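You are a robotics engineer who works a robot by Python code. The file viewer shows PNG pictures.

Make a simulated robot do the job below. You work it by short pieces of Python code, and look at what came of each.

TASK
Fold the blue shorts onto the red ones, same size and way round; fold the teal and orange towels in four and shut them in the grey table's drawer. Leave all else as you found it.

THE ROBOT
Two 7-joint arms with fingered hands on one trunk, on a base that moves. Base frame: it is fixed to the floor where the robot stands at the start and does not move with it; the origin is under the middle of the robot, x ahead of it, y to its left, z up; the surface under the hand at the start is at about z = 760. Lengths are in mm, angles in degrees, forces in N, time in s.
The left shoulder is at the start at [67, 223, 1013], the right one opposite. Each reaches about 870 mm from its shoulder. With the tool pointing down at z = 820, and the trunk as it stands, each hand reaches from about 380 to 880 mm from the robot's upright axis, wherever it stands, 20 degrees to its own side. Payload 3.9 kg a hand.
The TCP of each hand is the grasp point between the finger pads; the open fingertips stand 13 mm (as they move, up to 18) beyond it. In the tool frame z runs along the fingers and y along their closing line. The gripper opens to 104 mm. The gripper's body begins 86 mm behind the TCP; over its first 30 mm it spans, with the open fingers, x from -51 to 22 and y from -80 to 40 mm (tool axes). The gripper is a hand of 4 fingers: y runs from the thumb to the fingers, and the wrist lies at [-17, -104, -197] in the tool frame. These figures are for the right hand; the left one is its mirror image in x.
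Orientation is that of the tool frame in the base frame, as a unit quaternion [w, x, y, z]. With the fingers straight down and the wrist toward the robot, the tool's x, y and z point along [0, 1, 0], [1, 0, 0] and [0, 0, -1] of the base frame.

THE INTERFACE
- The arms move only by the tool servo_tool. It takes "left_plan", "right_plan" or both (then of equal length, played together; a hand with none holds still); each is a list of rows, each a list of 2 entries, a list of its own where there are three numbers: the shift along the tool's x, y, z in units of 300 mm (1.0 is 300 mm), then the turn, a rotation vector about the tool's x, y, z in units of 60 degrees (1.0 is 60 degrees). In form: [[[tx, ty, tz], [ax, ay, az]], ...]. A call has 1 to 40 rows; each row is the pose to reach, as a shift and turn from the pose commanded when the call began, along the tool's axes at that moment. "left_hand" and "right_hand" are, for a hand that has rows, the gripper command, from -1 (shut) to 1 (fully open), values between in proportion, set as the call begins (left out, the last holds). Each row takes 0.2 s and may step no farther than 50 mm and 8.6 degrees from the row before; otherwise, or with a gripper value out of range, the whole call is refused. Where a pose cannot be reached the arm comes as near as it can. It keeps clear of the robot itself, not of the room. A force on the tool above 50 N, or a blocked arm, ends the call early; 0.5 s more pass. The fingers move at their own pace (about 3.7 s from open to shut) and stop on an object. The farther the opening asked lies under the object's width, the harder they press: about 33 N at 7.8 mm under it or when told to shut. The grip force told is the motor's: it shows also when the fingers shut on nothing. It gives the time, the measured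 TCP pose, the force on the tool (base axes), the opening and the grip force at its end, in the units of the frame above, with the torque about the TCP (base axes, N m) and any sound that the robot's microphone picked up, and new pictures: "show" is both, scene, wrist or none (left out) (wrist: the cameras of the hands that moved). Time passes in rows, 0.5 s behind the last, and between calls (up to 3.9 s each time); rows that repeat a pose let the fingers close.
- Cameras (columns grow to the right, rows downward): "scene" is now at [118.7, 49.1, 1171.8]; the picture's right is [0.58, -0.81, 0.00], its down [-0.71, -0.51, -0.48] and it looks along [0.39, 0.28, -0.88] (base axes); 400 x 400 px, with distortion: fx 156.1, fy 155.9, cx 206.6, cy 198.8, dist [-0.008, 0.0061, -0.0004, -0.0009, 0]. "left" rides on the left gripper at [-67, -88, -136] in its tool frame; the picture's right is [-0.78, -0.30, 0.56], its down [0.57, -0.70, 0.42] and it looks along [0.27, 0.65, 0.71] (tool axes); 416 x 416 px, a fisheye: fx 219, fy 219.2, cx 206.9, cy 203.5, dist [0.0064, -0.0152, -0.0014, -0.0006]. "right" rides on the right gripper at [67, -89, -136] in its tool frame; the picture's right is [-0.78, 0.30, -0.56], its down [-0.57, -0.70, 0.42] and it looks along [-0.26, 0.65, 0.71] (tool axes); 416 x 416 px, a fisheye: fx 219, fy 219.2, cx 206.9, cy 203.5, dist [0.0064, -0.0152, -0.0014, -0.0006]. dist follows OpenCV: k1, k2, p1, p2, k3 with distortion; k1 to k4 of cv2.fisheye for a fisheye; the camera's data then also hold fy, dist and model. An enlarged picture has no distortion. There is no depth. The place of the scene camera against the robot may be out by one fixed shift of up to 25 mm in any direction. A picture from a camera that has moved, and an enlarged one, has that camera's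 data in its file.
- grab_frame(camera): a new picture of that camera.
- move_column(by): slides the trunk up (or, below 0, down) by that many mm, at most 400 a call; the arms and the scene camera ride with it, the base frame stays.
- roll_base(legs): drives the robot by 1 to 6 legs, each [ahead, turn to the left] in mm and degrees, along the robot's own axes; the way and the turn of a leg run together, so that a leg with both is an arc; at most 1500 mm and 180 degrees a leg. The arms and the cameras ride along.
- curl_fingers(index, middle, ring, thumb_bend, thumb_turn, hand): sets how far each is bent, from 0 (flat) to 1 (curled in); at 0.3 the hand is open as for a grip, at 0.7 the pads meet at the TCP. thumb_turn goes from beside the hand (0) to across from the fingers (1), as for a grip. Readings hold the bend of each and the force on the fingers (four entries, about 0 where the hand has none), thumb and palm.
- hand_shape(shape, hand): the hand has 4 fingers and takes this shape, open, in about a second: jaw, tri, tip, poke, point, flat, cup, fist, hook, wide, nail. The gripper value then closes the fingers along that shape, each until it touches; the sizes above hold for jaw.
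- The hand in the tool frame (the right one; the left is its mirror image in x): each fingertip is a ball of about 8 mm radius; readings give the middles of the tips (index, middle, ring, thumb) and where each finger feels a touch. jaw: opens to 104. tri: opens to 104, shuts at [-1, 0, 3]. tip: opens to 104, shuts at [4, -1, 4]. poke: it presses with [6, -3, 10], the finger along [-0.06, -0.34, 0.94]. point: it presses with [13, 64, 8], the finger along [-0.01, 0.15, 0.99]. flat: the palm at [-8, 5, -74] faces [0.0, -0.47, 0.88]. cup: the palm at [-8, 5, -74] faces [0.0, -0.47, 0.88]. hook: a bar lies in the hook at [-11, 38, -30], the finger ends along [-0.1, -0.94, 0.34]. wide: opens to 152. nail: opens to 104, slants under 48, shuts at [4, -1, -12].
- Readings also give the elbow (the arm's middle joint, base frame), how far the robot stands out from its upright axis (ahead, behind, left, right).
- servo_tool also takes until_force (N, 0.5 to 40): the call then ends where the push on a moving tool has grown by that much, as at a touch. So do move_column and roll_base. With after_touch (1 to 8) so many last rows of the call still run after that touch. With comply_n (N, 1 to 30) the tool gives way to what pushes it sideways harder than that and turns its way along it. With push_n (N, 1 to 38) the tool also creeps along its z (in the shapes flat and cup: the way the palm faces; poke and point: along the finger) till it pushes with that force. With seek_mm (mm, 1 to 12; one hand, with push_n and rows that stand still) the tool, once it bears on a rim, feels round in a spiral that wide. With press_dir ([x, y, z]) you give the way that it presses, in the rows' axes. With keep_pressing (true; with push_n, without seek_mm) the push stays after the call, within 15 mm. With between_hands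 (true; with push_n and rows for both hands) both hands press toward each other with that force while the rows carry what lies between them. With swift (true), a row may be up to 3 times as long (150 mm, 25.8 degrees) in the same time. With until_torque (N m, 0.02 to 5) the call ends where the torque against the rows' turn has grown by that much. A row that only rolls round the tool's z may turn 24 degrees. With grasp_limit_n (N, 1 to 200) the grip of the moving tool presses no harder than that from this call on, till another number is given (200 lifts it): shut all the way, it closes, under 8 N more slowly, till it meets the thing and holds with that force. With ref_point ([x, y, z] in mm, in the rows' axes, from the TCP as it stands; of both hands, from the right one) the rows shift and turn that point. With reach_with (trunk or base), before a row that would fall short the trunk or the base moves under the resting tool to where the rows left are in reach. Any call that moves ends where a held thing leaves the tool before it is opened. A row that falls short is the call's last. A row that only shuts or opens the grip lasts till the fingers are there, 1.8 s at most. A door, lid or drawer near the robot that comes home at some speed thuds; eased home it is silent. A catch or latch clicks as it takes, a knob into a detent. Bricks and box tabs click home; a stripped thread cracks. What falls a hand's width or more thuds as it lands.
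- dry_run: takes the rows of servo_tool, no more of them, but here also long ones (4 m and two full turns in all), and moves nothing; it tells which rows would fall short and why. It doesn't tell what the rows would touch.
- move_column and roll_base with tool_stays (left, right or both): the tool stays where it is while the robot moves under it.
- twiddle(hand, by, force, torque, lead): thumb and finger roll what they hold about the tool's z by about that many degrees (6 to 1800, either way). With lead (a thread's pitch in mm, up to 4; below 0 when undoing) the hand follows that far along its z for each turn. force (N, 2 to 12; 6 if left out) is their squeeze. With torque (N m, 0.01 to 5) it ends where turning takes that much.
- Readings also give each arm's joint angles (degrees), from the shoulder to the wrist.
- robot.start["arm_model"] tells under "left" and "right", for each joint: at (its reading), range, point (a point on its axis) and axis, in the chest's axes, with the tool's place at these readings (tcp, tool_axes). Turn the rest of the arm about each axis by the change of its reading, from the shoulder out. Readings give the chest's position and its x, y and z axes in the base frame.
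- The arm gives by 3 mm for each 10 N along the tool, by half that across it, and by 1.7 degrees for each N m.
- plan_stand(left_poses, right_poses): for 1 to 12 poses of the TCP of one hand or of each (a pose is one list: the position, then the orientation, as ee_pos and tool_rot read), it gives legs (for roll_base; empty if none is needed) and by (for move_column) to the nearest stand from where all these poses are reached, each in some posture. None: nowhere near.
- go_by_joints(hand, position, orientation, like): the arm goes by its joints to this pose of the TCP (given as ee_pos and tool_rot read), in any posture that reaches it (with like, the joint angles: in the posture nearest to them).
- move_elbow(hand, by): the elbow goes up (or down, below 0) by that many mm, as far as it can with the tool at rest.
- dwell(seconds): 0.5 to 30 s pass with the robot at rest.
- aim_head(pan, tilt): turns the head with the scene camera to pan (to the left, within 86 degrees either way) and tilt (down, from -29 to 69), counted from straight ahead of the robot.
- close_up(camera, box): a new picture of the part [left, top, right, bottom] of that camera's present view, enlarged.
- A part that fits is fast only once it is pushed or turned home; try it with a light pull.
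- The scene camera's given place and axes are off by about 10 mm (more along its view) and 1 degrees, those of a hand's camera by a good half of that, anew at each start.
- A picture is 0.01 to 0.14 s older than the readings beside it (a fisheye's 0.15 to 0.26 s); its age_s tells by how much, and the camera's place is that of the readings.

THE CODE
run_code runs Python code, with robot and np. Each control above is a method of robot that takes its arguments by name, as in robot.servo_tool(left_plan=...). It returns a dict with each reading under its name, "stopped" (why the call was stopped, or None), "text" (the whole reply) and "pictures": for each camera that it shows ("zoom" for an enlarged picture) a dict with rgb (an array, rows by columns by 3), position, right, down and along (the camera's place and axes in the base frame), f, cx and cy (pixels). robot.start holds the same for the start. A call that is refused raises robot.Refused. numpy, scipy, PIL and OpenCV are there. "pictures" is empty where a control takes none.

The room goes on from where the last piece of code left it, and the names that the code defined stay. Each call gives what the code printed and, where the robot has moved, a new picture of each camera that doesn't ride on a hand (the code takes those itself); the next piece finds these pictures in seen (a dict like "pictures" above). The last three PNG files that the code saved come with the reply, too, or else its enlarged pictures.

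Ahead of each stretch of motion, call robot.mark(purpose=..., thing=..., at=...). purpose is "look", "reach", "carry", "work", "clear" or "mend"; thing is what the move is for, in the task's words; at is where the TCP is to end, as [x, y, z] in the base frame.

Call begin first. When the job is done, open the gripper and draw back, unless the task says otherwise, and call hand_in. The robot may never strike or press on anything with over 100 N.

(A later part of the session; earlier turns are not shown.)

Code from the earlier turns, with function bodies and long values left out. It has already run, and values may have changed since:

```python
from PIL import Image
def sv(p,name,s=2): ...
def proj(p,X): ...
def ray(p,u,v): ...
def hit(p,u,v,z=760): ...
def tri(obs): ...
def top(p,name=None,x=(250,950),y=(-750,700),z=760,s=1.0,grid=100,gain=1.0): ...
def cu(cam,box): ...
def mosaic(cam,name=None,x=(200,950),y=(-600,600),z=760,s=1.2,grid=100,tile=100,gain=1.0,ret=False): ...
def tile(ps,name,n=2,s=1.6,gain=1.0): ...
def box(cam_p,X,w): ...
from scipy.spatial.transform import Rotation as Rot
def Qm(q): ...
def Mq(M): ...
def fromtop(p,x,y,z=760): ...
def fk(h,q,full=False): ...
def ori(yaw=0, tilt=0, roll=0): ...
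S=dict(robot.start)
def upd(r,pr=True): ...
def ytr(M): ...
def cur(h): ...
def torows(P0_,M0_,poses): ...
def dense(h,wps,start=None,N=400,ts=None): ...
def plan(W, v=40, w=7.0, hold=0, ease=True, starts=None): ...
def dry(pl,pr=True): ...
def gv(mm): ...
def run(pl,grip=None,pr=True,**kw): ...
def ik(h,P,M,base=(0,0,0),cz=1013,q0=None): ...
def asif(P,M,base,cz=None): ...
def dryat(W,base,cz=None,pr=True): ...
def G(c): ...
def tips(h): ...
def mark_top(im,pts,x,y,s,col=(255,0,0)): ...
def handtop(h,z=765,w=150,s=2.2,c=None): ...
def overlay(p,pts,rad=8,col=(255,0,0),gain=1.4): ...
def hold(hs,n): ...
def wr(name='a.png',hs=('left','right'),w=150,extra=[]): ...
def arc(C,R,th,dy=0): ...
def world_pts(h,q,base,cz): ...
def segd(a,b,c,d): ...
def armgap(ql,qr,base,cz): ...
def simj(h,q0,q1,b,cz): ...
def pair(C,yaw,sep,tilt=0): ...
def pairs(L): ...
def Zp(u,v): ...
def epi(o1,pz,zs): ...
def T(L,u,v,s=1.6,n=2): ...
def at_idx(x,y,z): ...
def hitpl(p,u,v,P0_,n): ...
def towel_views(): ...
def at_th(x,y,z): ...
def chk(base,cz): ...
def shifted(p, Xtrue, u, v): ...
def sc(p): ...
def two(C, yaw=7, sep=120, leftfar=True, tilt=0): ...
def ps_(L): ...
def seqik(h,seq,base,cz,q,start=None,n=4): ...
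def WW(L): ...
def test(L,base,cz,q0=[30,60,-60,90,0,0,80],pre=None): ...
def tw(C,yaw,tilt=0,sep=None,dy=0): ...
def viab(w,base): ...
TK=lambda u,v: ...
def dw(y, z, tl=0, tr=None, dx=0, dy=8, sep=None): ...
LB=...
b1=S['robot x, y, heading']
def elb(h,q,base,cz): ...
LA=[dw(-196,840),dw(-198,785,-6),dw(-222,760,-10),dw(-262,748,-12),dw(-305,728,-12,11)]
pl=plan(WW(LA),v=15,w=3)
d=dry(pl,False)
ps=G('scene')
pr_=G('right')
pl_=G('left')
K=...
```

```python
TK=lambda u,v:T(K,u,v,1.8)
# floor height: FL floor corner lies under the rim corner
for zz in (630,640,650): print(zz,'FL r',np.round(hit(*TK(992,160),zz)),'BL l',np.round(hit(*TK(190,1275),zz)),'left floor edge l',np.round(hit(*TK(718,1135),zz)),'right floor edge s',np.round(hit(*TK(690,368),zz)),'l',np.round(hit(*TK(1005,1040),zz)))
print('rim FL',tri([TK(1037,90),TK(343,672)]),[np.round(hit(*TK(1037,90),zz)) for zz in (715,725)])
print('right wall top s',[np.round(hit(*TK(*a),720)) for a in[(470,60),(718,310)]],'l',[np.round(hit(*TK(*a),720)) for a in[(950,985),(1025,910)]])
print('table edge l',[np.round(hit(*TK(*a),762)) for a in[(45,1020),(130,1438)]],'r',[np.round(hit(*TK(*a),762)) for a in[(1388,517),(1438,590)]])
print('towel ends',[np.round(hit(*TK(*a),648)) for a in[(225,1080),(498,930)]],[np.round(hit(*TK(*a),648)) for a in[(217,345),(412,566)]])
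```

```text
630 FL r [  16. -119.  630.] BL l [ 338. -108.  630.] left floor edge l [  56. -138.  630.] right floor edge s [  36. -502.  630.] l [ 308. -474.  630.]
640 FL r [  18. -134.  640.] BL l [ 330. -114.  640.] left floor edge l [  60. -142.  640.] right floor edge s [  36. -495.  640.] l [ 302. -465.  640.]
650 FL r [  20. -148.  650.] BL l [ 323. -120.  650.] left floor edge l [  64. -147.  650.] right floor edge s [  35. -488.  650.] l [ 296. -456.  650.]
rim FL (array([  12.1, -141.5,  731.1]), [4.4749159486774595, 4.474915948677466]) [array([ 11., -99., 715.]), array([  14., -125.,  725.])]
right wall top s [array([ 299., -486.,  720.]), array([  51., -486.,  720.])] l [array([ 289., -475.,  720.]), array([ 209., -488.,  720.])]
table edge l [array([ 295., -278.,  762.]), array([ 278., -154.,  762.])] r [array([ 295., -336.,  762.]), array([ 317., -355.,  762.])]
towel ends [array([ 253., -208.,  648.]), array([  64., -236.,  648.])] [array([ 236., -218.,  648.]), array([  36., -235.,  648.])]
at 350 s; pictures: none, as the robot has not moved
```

```python
LB=[dw(-345,703,-11,10),dw(-385,682,-8,7),dw(-415,672,-8,5)]
pl=plan(WW(LB),v=13,w=3); d=dry(pl,False); print(len(pl['left']),d['text'].split('\n')[0])
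if 'every row' in d['text']:
    r=run(pl,until_force=6)
ps=G('scene'); pr_=G('right'); pl_=G('left')
K=[cu('scene',box(ps,[170,-380,670],100)),cu('right',box(pr_,[130,-400,670],280)),cu('left',box(pl_,[200,-380,660],280)),pr_]
tile(K,'b.png',s=1.8,gain=1.25)
```

```text
11 every row is in reach
t 355.5 stopped None base [-109.5, 34.7, -28.5] chest z 1163.9
  left [239.2, -418.2, 672.6] ytr [-85.7  -6.1  -0.2] F [-0.6, 0.4, 0.6] open 0.0 grip 19.5 ff [0.0, 0.0, 0.0, 0.0, 0.1, 0.0] q [57, -14, -50, 21, -129, 39, 160] elb [194, -24, 1014]
  right [122.9, -412.0, 673.3] ytr [94.5  6.6 -0.1] F [1.0, 1.7, 2.6] open 0.0 grip 20.0 ff [0.0, 0.0, 0.1, 0.1, 0.0, 0.0] q [50, 64, -98, 67, -37, 67, 40] elb [-99, -474, 1087]
  | left joints allow a turn about the tool's z of: [0.0, 0.0] | right joints allow a turn about the tool's z of: [180.0, -70.0]
at 356 s; pictures: scene, b.png
```

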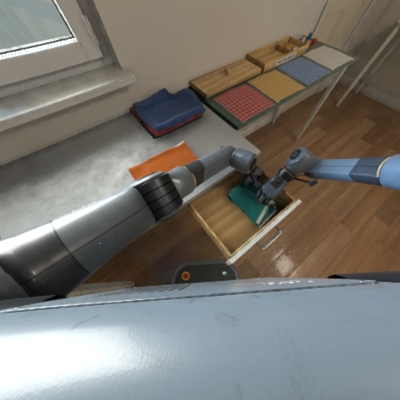

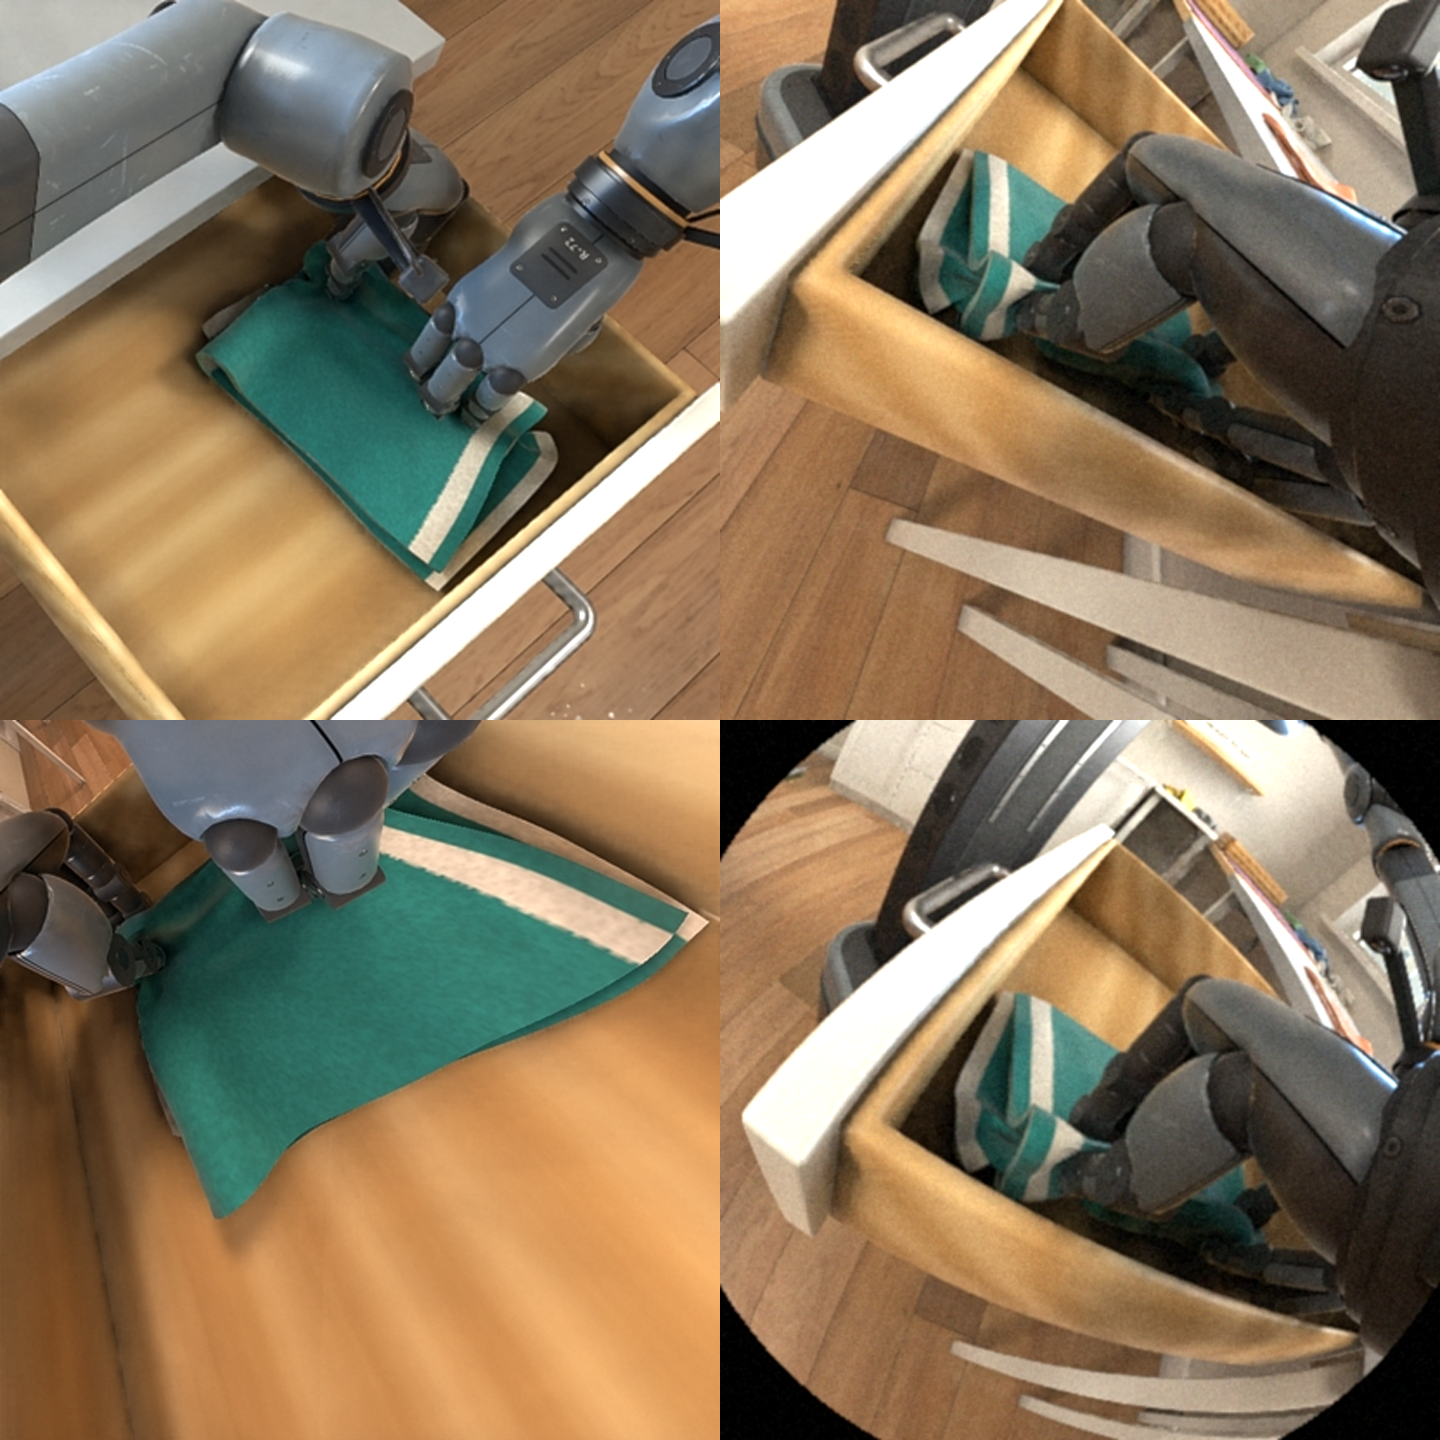

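```python
Pl,Ml=cur('left');Pr,Mr=cur('right')
oL=[(0,0,0),(0,0,1),(0,-1,2),(0,-2,4),(0,-5,10),(0,-9,20),(0,-13,34),(0,-15,52),(0,-13,72),(0,-8,88)]
oR=[(0,1,1),(0,2,2),(0,3,3),(0,3,6),(0,2,12),(0,-1,22),(0,-6,36),(0,-11,54),(0,-11,73),(0,-7,88)]
pl={'left':[(Pl+o,Ml) for o in oL],'right':[(Pr+o,Mr) for o in oR]}
d=dry(pl,False); print(d['text'].split('\n')[0])
robot.mark(purpose='clear',thing='the teal towel',at=(Pl+oL[-1]).tolist())
r=run(pl,grip={'left':gv(36),'right':gv(32)})
ps=G('scene'); pr_=G('right'); pl_=G('left')
K=[cu('scene',box(ps,[170,-380,670],100)),cu('right',box(pr_,[150,-380,650],240)),cu('left',box(pl_,[180,-380,650],240)),cu('scene',box(ps,[450,-130,770],110))]
tile(K,'b.png',s=1.8,gain=1.25)
```

```text
every row is in reach
t 357.7 stopped stopped in row 9 (left hand): the force on the tool passed its limit at 52 N (the readings are from after the stop); the commanded pose is now the measured one base [-109.6, 34.8, -28.3] chest z 1164.3
  left [243.6, -404.9, 694.8] ytr [-84.   -6.    0.1] F [-5.9, 34.9, 8.9] open 39.1 grip 0.1 ff [0.0, 34.6, 0.1, 0.1, 0.1, 0.0] q [61, -5, -69, 34, -117, 40, 174] elb [229, -5, 1024]
  right [123.5, -417.0, 717.3] ytr [94.7  6.3 -0.3] F [0.5, 0.3, 0.1] open 33.7 grip 0.1 ff [0.0, 0.1, 0.0, 0.0, 0.0, 0.0] q [53, 69, -97, 73, -38, 69, 43] elb [-110, -483, 1115]
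  | left joints allow a turn about the tool's z of: [10.0, 0.0] | right joints allow a turn about the tool's z of: [180.0, -80.0] | stops so far: 1, the hardest at 52 N | stopped in row 9 (left hand): the force on the tool passed its limit at 52 N (the readings are from after the stop); the commanded pose is now the measured one
at 358 s; hardest force stop 52 N; pictures: scene, b.png
```

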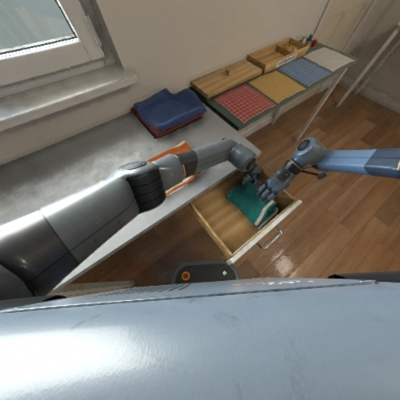

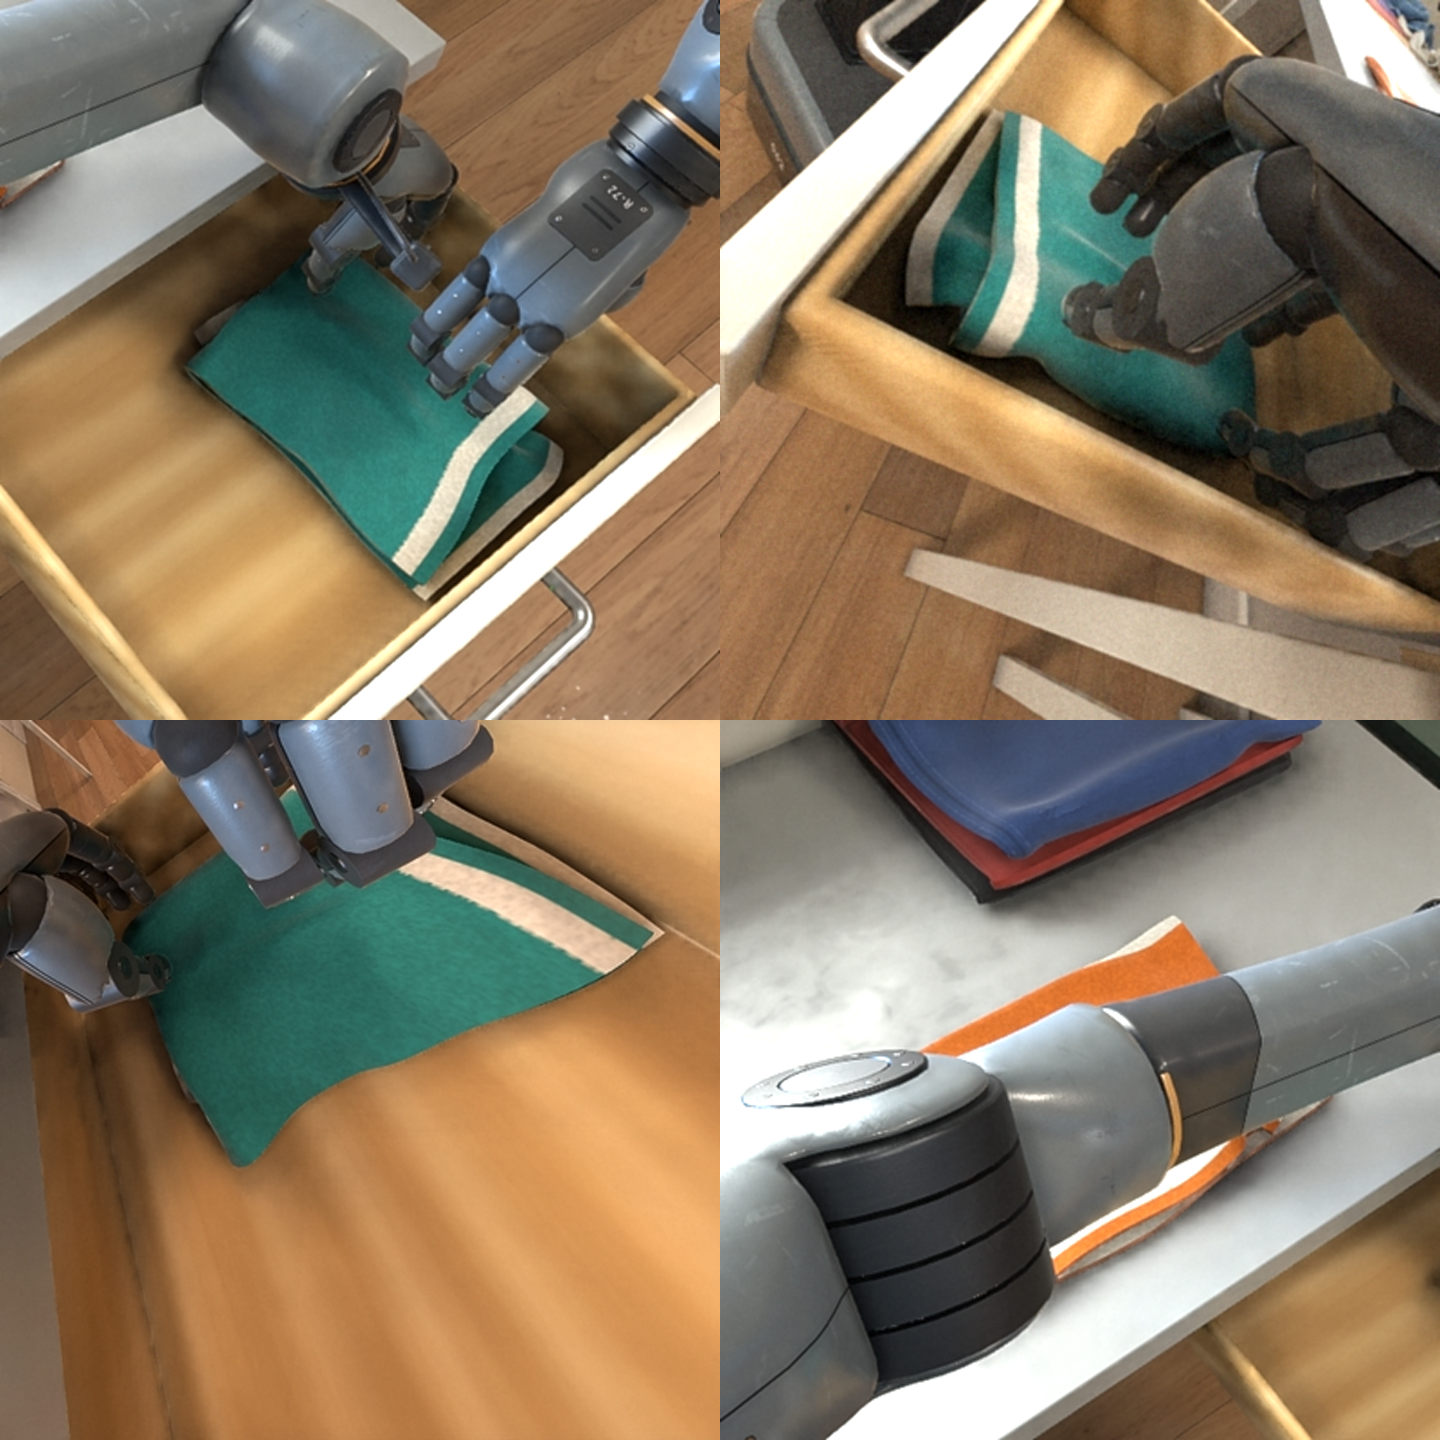

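```python
Pl,Ml=cur('left');Pr,Mr=cur('right')
oL=[(-2,7,2),(-4,14,8),(-6,20,22),(-7,25,45),(-7,30,70),(-7,35,90),(-7,38,100)]
oR=[(0,0,4),(0,2,12),(0,5,24),(0,10,42),(0,18,60),(0,26,74),(0,30,80)]
pl={'left':[(Pl+o,Ml) for o in oL],'right':[(Pr+o,Mr) for o in oR]}
d=dry(pl,False); print(d['text'].split('\n')[0])
robot.mark(purpose='mend',thing="back off from the drawer's wall",at=(Pl+oL[-1]).tolist())
r=run(pl)
ps=G('scene'); pr_=G('right'); pl_=G('left')
K=[cu('scene',box(ps,[170,-380,670],100)),cu('right',box(pr_,[150,-380,650],220)),cu('left',box(pl_,[180,-380,650],220)),ps]
tile(K,'b.png',s=1.8,gain=1.25)
```

```text
every row is in reach
t 360.2 stopped None base [-109.7, 34.8, -28.3] chest z 1163.6
  left [235.6, -380.1, 797.4] ytr [-84.7  -7.8   0. ] F [0.1, 0.1, 0.2] open 36.0 grip 0.2 ff [0.0, 0.0, 0.0, 0.0, 0.0, 0.0] q [44, -4, -37, 67, -150, 71, 172] elb [219, 40, 970]
  right [123.2, -390.4, 794.6] ytr [94.7  6.6 -0.2] F [0.4, -0.1, -0.3] open 33.7 grip 0.1 ff [0.0, 0.0, 0.0, 0.1, 0.0, 0.0] q [59, 80, -95, 90, -41, 69, 53] elb [-139, -489, 1164]
  | left joints allow a turn about the tool's z of: [50.0, 0.0] | right joints allow a turn about the tool's z of: [90.0, -80.0] | stops so far: 1, the hardest at 52 N
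at 360 s; pictures: scene, b.png
```

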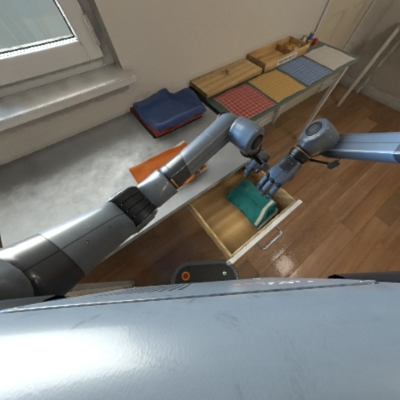

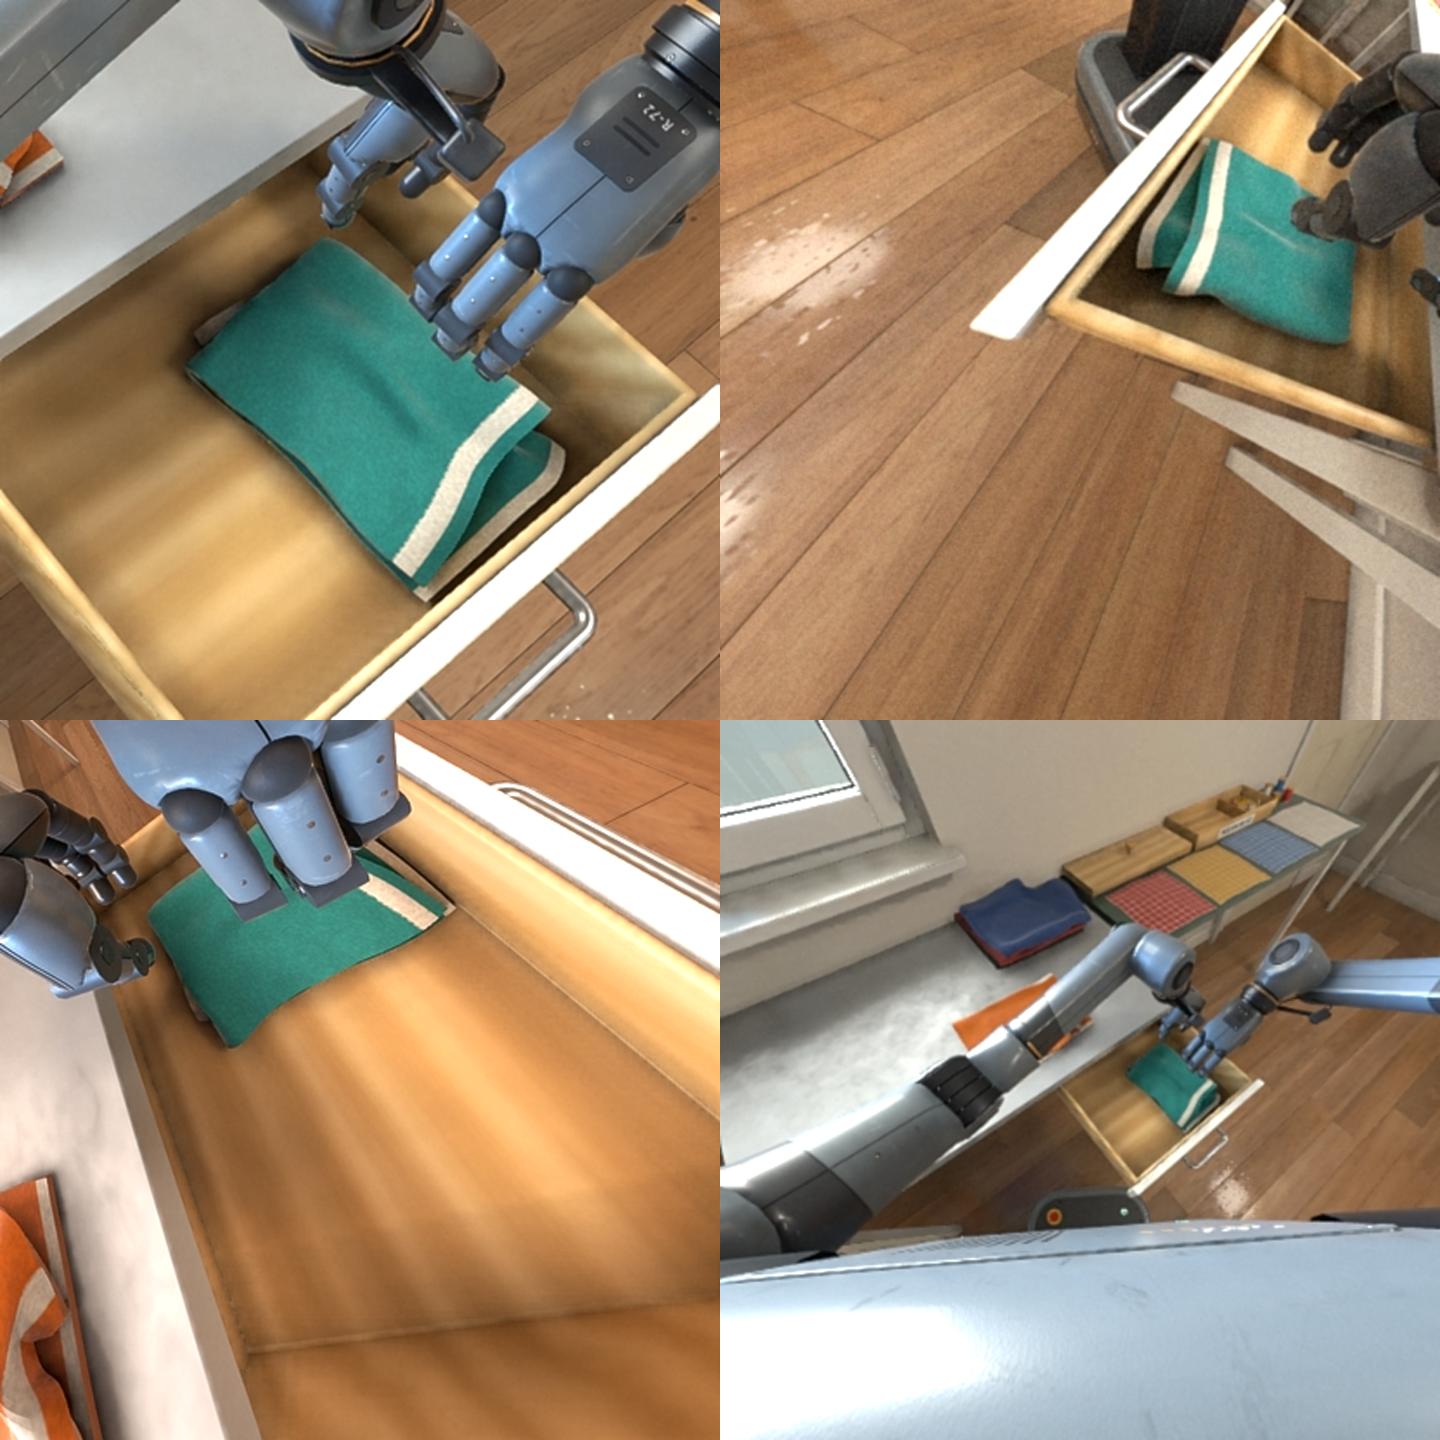

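```python
TK=lambda u,v:T(K,u,v,1.8)
Ks=sc(K[0]); TS=lambda u,v:(Ks,)+TK(u,v)[1:]
print('near fold top corner',tri([TS(550,410),TK(1166,290)]))
print('far fold corner',tri([TS(325,240),TK(1340,335),TK(152,915)]))
print('near ends corner',tri([TS(428,601),TK(1203,140),TK(455,910)]))
print('far ends corner',tri([TS(187,368),TK(236,1047)]))
X=(0,350);Y=(-510,-100)
im=top(Ks,'a.png',X,Y,652,2.2,50,1.3)
```

```text
near fold top corner (array([  92.6, -454.9,  678. ]), [4.824919643466129, 4.824919643466121])
far fold corner (array([ 268.3, -415.4,  668. ]), [6.196075616822968, 6.185922533392741, 7.0330786482301235])
near ends corner (array([  45. , -318.5,  642.5]), [7.324102915012737, 2.920647954605415, 8.130608510286434])
far ends corner (array([ 240.8, -281.2,  674. ]), [1.2370022470739062, 1.2370022470740187])
at 360 s; pictures: a.png
```

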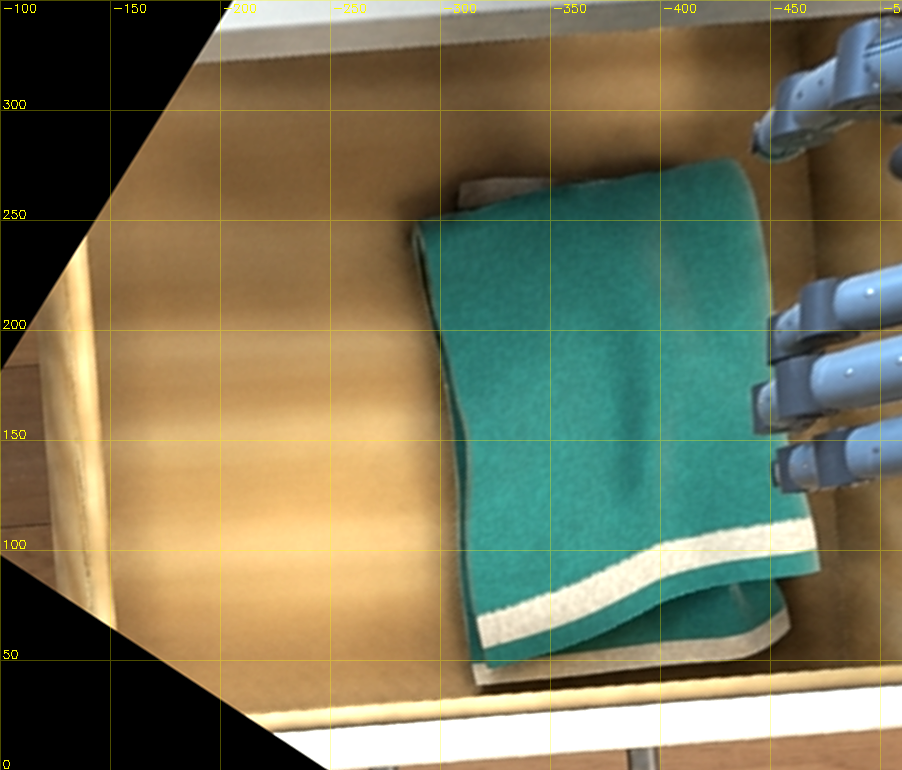

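```python
w=two((452,-115,815),7,116)
Pl,Ml=cur('left');Pr,Mr=cur('right')
L=[tw((215,-350,850),5,sep=120),tw((370,-210,862),6,sep=120),two((450,-120,835),7,118)]
pl=plan(WW(L),v=34,w=5); d=dry(pl,False); print(len(pl['left']),[l for l in d['text'].split('\n') if 'fingertips' not in l])
d2=dry({h:pl[h]+[two((452,-115,779),7,116)[h]] for h in pl},False); print([l for l in d2['text'].split('\n') if 'fingertips' not in l])
for q,e in seqik('left',WW(L+[two((452,-115,779),7,116)])['left'],b1,1164,S['left_joint angles'],cur('left')): print(q,e,elb('left',q,b1,1164))
if 'every row' in d['text'] and 'every row' in d2['text']:
    robot.mark(purpose='reach',thing='the orange towel',at=[510,-108,783])
    r=run(pl,grip={'left':gv(70),'right':gv(70)})
    ps=G('scene'); z=cu('scene',box(ps,[450,-120,770],110))
    X=(280,640);Y=(-300,60)
    a=mark_top(top(G('right'),None,X,Y,768,2.0,50,1.2),tips('right'),X,Y,2.0); b_=mark_top(top(G('left'),None,X,Y,768,2.0,50,1.3),tips('left'),X,Y,2.0)
    Image.fromarray(np.hstack([b_,a])).save('a.png'); tile([overlay(z,np.vstack([tips('left'),tips('right')]),gain=1.1),cu('right',box(G('right'),[385,-220,775],130))],'b.png',s=1.8)
```

```text
14 ['every row is in reach']
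['every row is in reach']
[36, 5, -31, 84, -147, 72, 167] 0.0 [226.  93. 944.]
[31, 22, -15, 85, -128, 76, 147] 0.0 [260. 183. 950.]
[28, 29, -6, 77, -120, 75, 132] 0.0 [265. 225. 957.]
[25, 27, -7, 71, -120, 69, 126] 0.0 [251. 225. 944.]
t 364.0 stopped None base [-109.7, 34.8, -28.3] chest z 1164.5
  left [509.1, -111.3, 835.2] ytr [-82.8   1.9  -0.2] F [0.1, 0.0, 0.0] open 67.9 grip 0.2 ff [0.0, 0.0, 0.0, 0.0, 0.0, 0.0] q [28, 31, -9, 76, -117, 73, 133] elb [270, 235, 962]
  right [391.9, -127.7, 835.2] ytr [96.9  1.9 -0.1] F [0.7, 0.3, -0.3] open 71.3 grip 0.1 ff [0.0, 0.0, 0.0, 0.0, 0.1, 0.0] q [78, 23, -93, 54, -42, 66, 82] elb [110, -348, 1122]
  | left joints allow a turn about the tool's z of: [90.0, -40.0] | right joints allow a turn about the tool's z of: [90.0, -40.0] | stops so far: 1, the hardest at 52 N
at 364 s; pictures: scene, a.png, b.png
```

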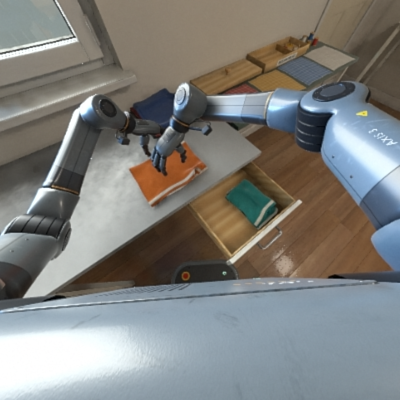

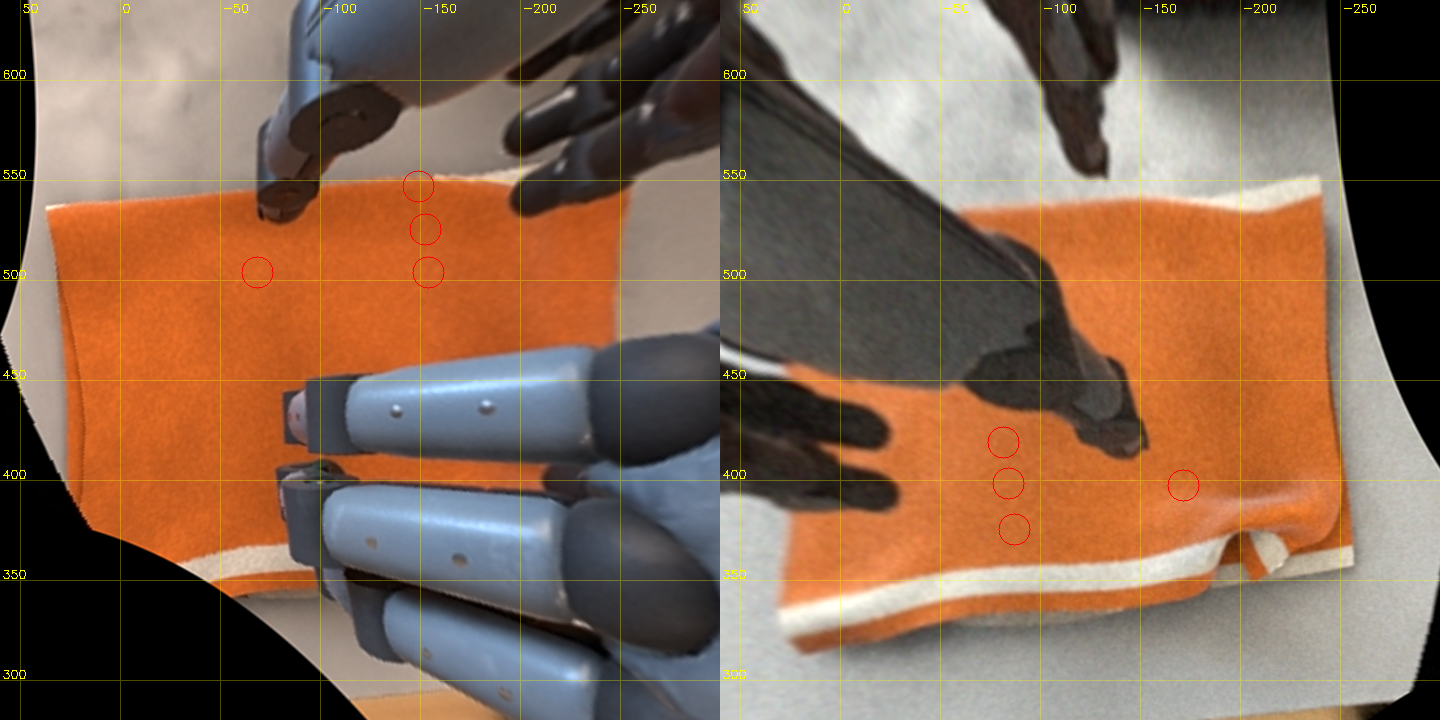

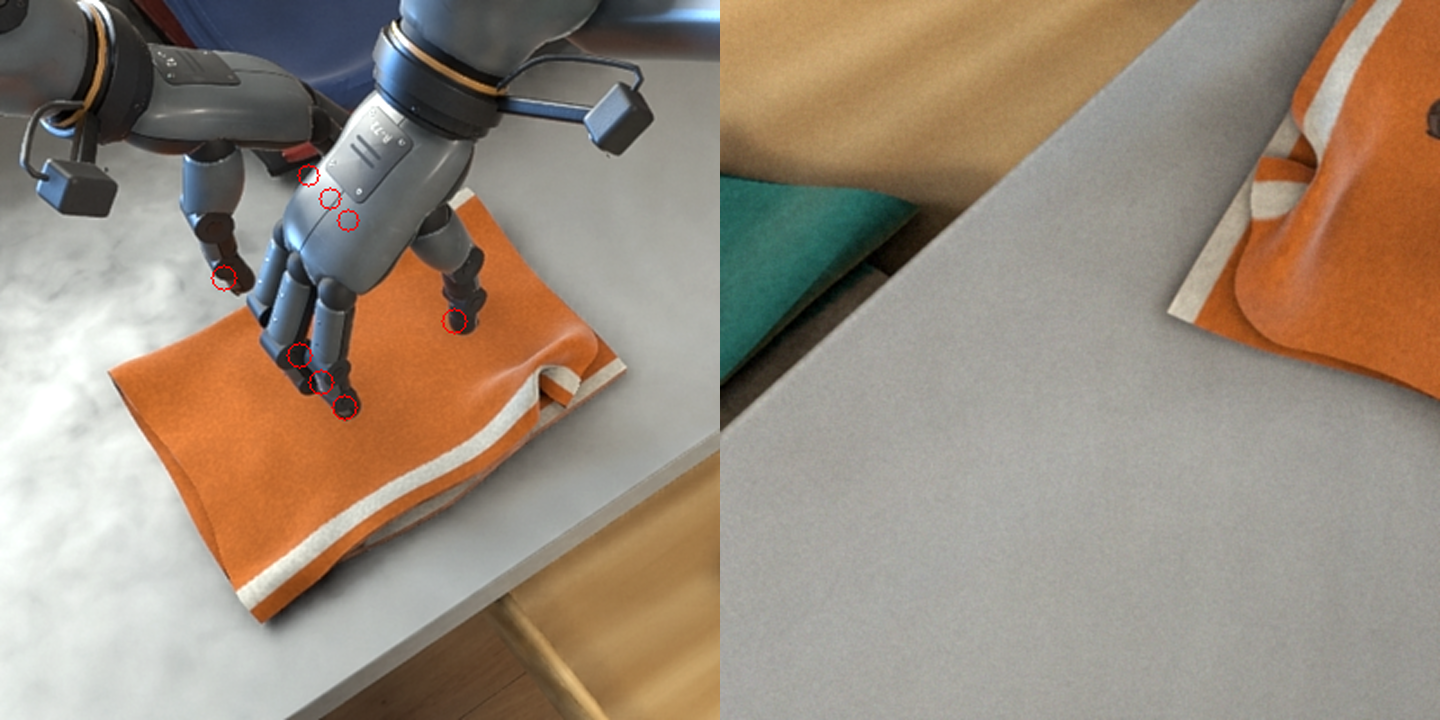

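```python
Ml=ori(-84.5,2);Mr=ori(95.5,2)
pl=plan({'left':[((501,-107,805),Ml),((499,-106,784),Ml)],'right':[((381,-117,804),Mr),((379,-115,782),Mr)]},v=12); d=dry(pl,False); print(d['text'][:40])
run(pl,pr=False)
run(hold(['left','right'],4),push_n=7.5)
robot.mark(purpose='work',thing='fold the orange towel in four',at=[499,-106,782])
r=run(hold(['left','right'],12),grip={'left':-1,'right':-1},push_n=7.5,grasp_limit_n=20)
ps=G('scene'); z=cu('scene',box(ps,[440,-115,770],100))
tile([z,cu('left',box(G('left'),cur('left')[0],280)),cu('right',box(G('right'),cur('right')[0],280))],'b.png',gain=1.15); print(S['left_fingertips'],S['right_fingertips'])
```

```text
every row is in reach
left fingertips at
t 366.9 stopped None base [-109.7, 34.8, -28.3] chest z 1164.7
  left [498.9, -106.6, 781.2] ytr [-84.5   2.1   0.4] F [0.4, 1.1, 7.2] open 74.1 grip 11.7 ff [0.0, 0.0, 0.0, 0.0, 0.0, 0.0] q [24, 30, -11, 73, -117, 68, 127] elb [253, 238, 948]
  right [378.9, -114.6, 778.7] ytr [95.4  1.7 -0.2] F [0.8, -0.9, 4.9] open 67.3 grip 0.1 ff [0.1, 0.0, 0.1, 0.0, 0.0, 0.0] q [73, 20, -95, 52, -44, 60, 81] elb [106, -340, 1092]
  | left joints allow a turn about the tool's z of: [80.0, -40.0] | right joints allow a turn about the tool's z of: [80.0, -40.0] | stops so far: 1, the hardest at 52 N
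t 372.5 stopped None base [-109.7, 34.8, -28.3] chest z 1164.7
  left [498.3, -108.4, 780.5] ytr [-84.5   2.5   0.3] F [-1.0, -1.7, 7.8] open 11.8 grip 20.2 ff [0.0, 0.0, 0.0, 0.1, 0.1, 0.1] q [24, 29, -11, 73, -117, 67, 126] elb [252, 237, 947]
  right [378.4, -114.4, 779.8] ytr [95.5  1.8 -0.3] F [1.1, -0.9, 7.2] open 0.0 grip 19.6 ff [0.0, 0.0, 0.1, 0.0, 0.0, 0.0] q [73, 20, -95, 52, -44, 60, 81] elb [106, -340, 1092]
  | left joints allow a turn about the tool's z of: [80.0, -40.0] | right joints allow a turn about the tool's z of: [80.0, -40.0] | stops so far: 1, the hardest at 52 N
[[-9.0, 15.8, 4.2], [11.5, 14.3, 4.0], [30.5, 9.0, 0.8], [-1.2, -8.1, 0.9]] [[7.6, 3.0, 4.1], [-10.7, 3.8, 3.8], [-29.0, 1.3, 1.3], [-1.1, -18.6, 3.9]]
at 373 s; pictures: scene, b.png
```

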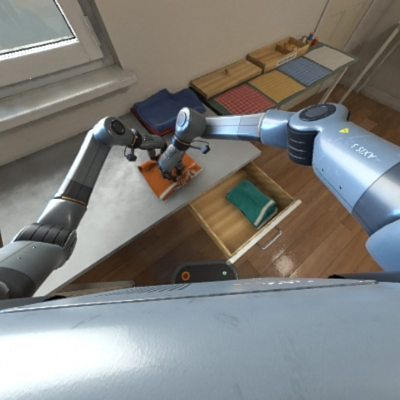

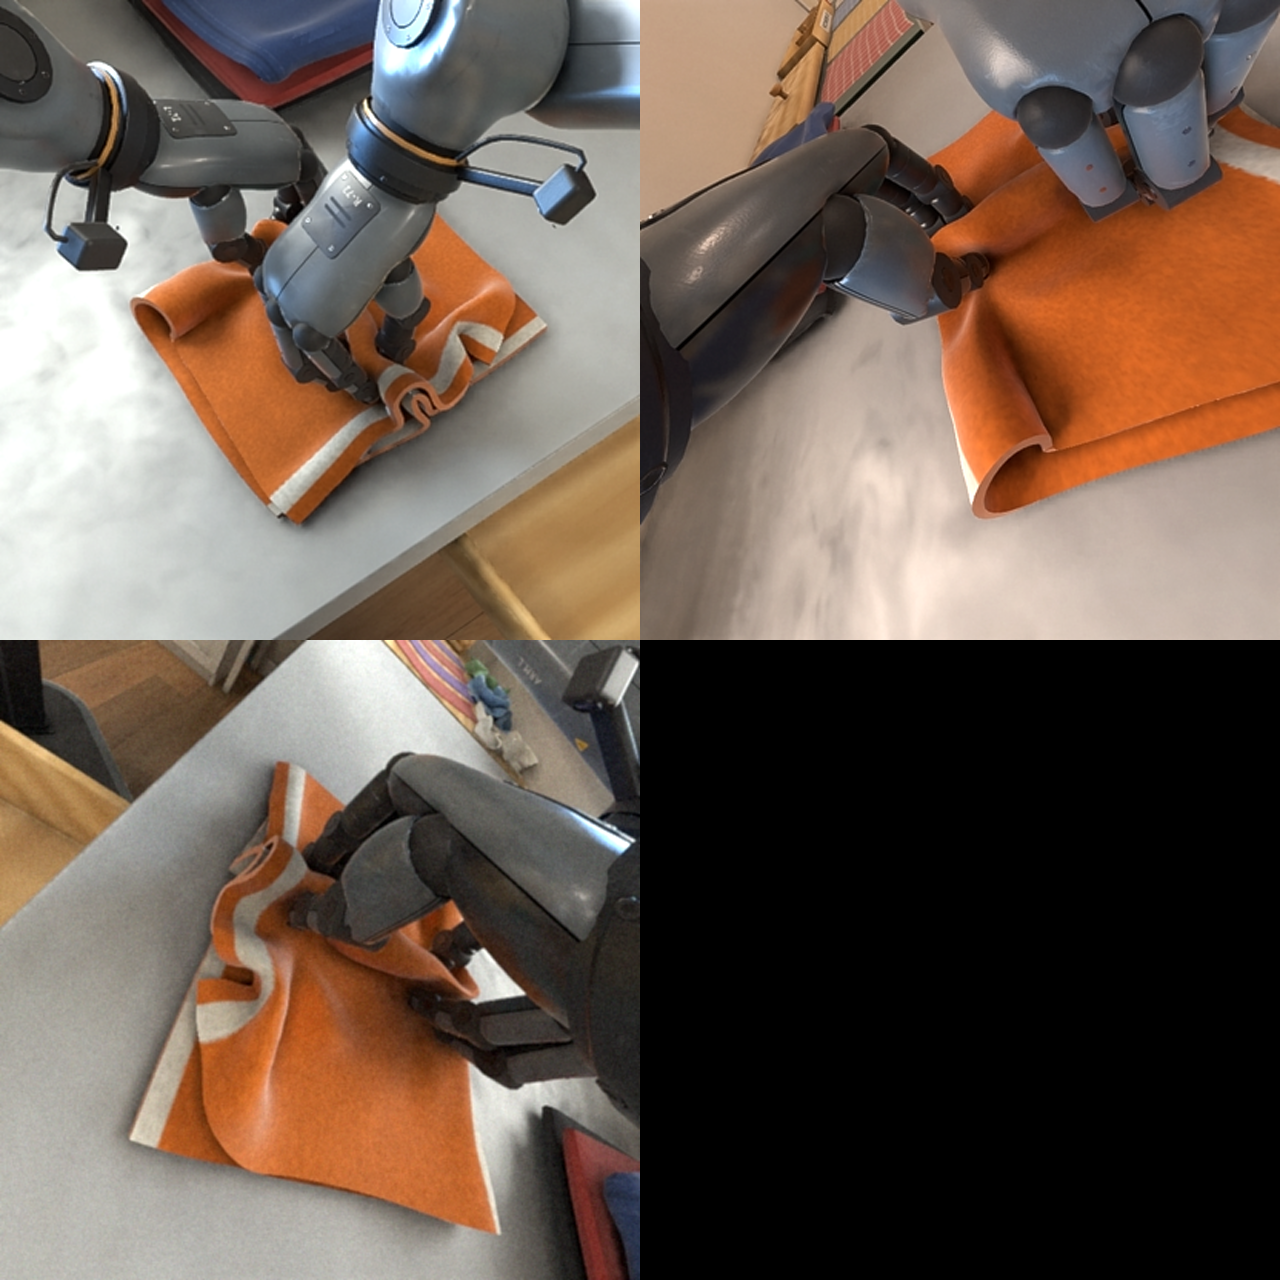

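```python
Pl,Ml=cur('left');Pr,Mr=cur('right'); SEP=float(np.linalg.norm(Pl-Pr)); print(SEP)
C=(Pl+Pr)/2
L=[tw((C[0]-2,C[1],850),5.5,dy=3),tw((C[0]-22,C[1]-4,925),5,dy=2,sep=SEP+2)]
robot.mark(purpose='carry',thing='the orange towel',at=L[-1]['left'][0].tolist())
pl=plan(WW(L),v=13); d=dry(pl,False); print(d['text'][:60])
if 'every row' in d['text']: run(pl)
ps=G('scene'); Cc=C+[-22,-4,85]; z=cu('scene',box(ps,Cc,90))
K=[z,cu('left',box(G('left'),Cc,260)),cu('right',box(G('right'),Cc,260)),cu('right',box(G('right'),Cc+[-80,-30,-40],120))]
tile(K,'b.png',gain=1.15,s=1.8)
```

```text
120.05207203542972
every row is in reach
left fingertips at the last pose, as n
t 375.4 stopped None base [-109.7, 34.8, -28.3] chest z 1164.6
  left [477.9, -111.7, 920.1] ytr [-85.    1.5   0. ] F [-1.7, -0.2, -0.1] open 11.3 grip 20.0 ff [0.1, 0.0, 0.0, 0.0, 0.0, 0.0] q [31, 35, -8, 88, -115, 82, 142] elb [285, 244, 981]
  right [357.0, -119.0, 921.5] ytr [95.2  2.   0.1] F [2.2, 0.5, -0.7] open 0.0 grip 20.6 ff [0.0, 0.0, 0.0, 0.0, 0.1, 0.1] q [84, 35, -90, 74, -44, 64, 95] elb [86, -390, 1174]
  | left joints allow a turn about the tool's z of: [180.0, -40.0] | right joints allow a turn about the tool's z of: [60.0, -90.0] | stops so far: 1, the hardest at 52 N
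at 377 s; pictures: scene, b.png
```

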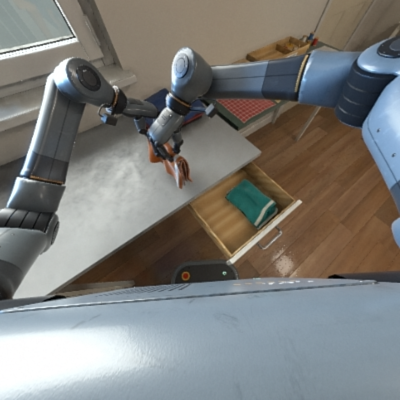

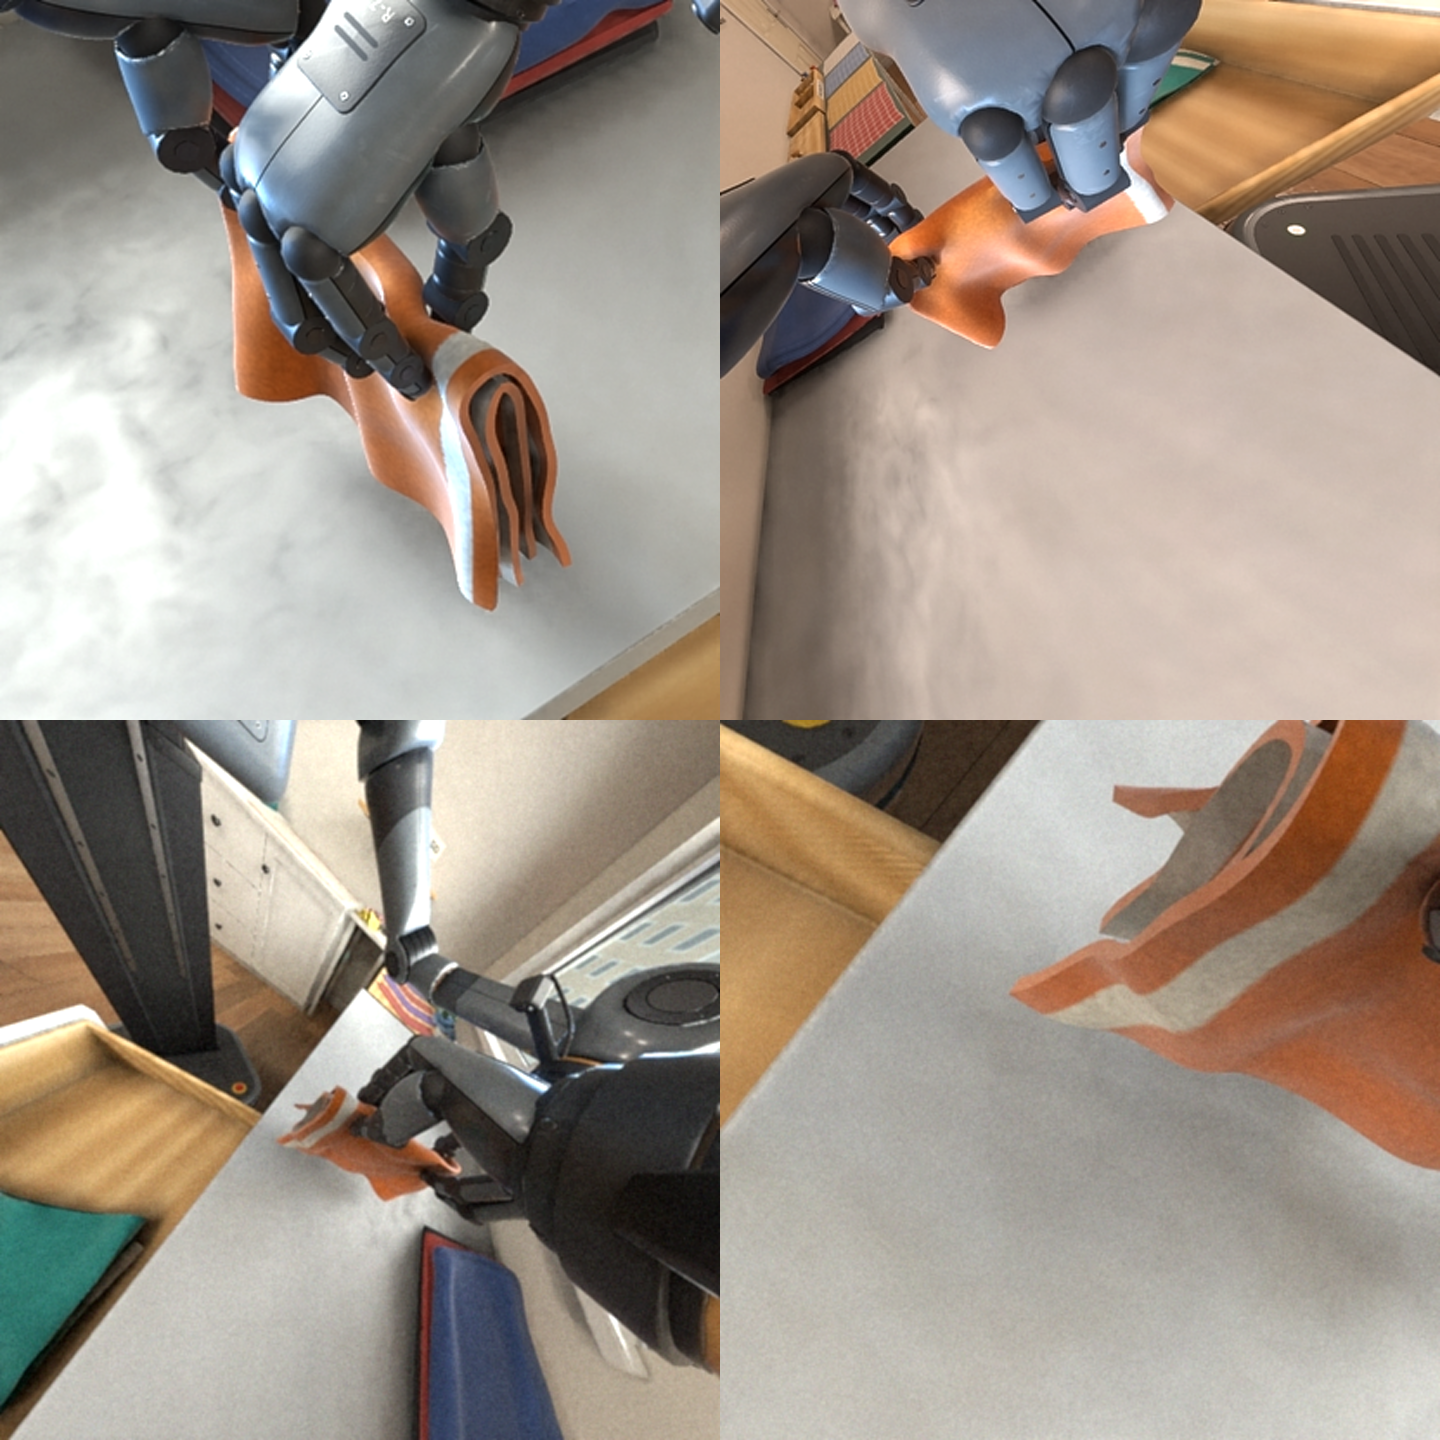

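```python
TK=lambda u,v:T(K,u,v,1.8)
Ks=sc(K[0]); TS=lambda u,v:(Ks,)+TK(u,v)[1:]
print('right near',tri([TS(570,565),TK(1010,993)]),'left near',tri([TS(490,607),TK(1113,795)]),tri([TK(1165,218),TK(1113,795)]))
print('left far',tri([TS(240,395),TK(995,347)]),'right far',[hit(*TK(385,1198),z) for z in (785,800)])
print(cur('left')[0],cur('right')[0],S['left_fingertips'],S['right_fingertips'])
```

```text
right near (array([ 311.5, -154.4,  810.4]), [2.853927683724532, 2.8539276837245238]) left near (array([ 301.5, -108.6,  826.8]), [3.9171676829808786, 3.9171676829809]) (array([ 305.9, -100.2,  794. ]), [7.913835577462724, 7.913835577462685])
left far (array([482.7, -57.7, 824.3]), [3.5394265167411576, 3.53942651674115]) right far [array([ 517.8, -131. ,  785. ]), array([ 505.6, -135.9,  800. ])]
[ 477.9 -111.7  920.1] [ 357.  -119.   921.5] [[-9.0, 15.8, 4.2], [11.5, 14.3, 4.0], [30.5, 9.0, 0.8], [-1.2, -8.1, 0.9]] [[7.6, 3.0, 4.1], [-10.7, 3.8, 3.8], [-30.5, 2.2, 1.0], [-1.8, -18.5, 3.6]]
at 377 s; pictures: none, as the robot has not moved
```

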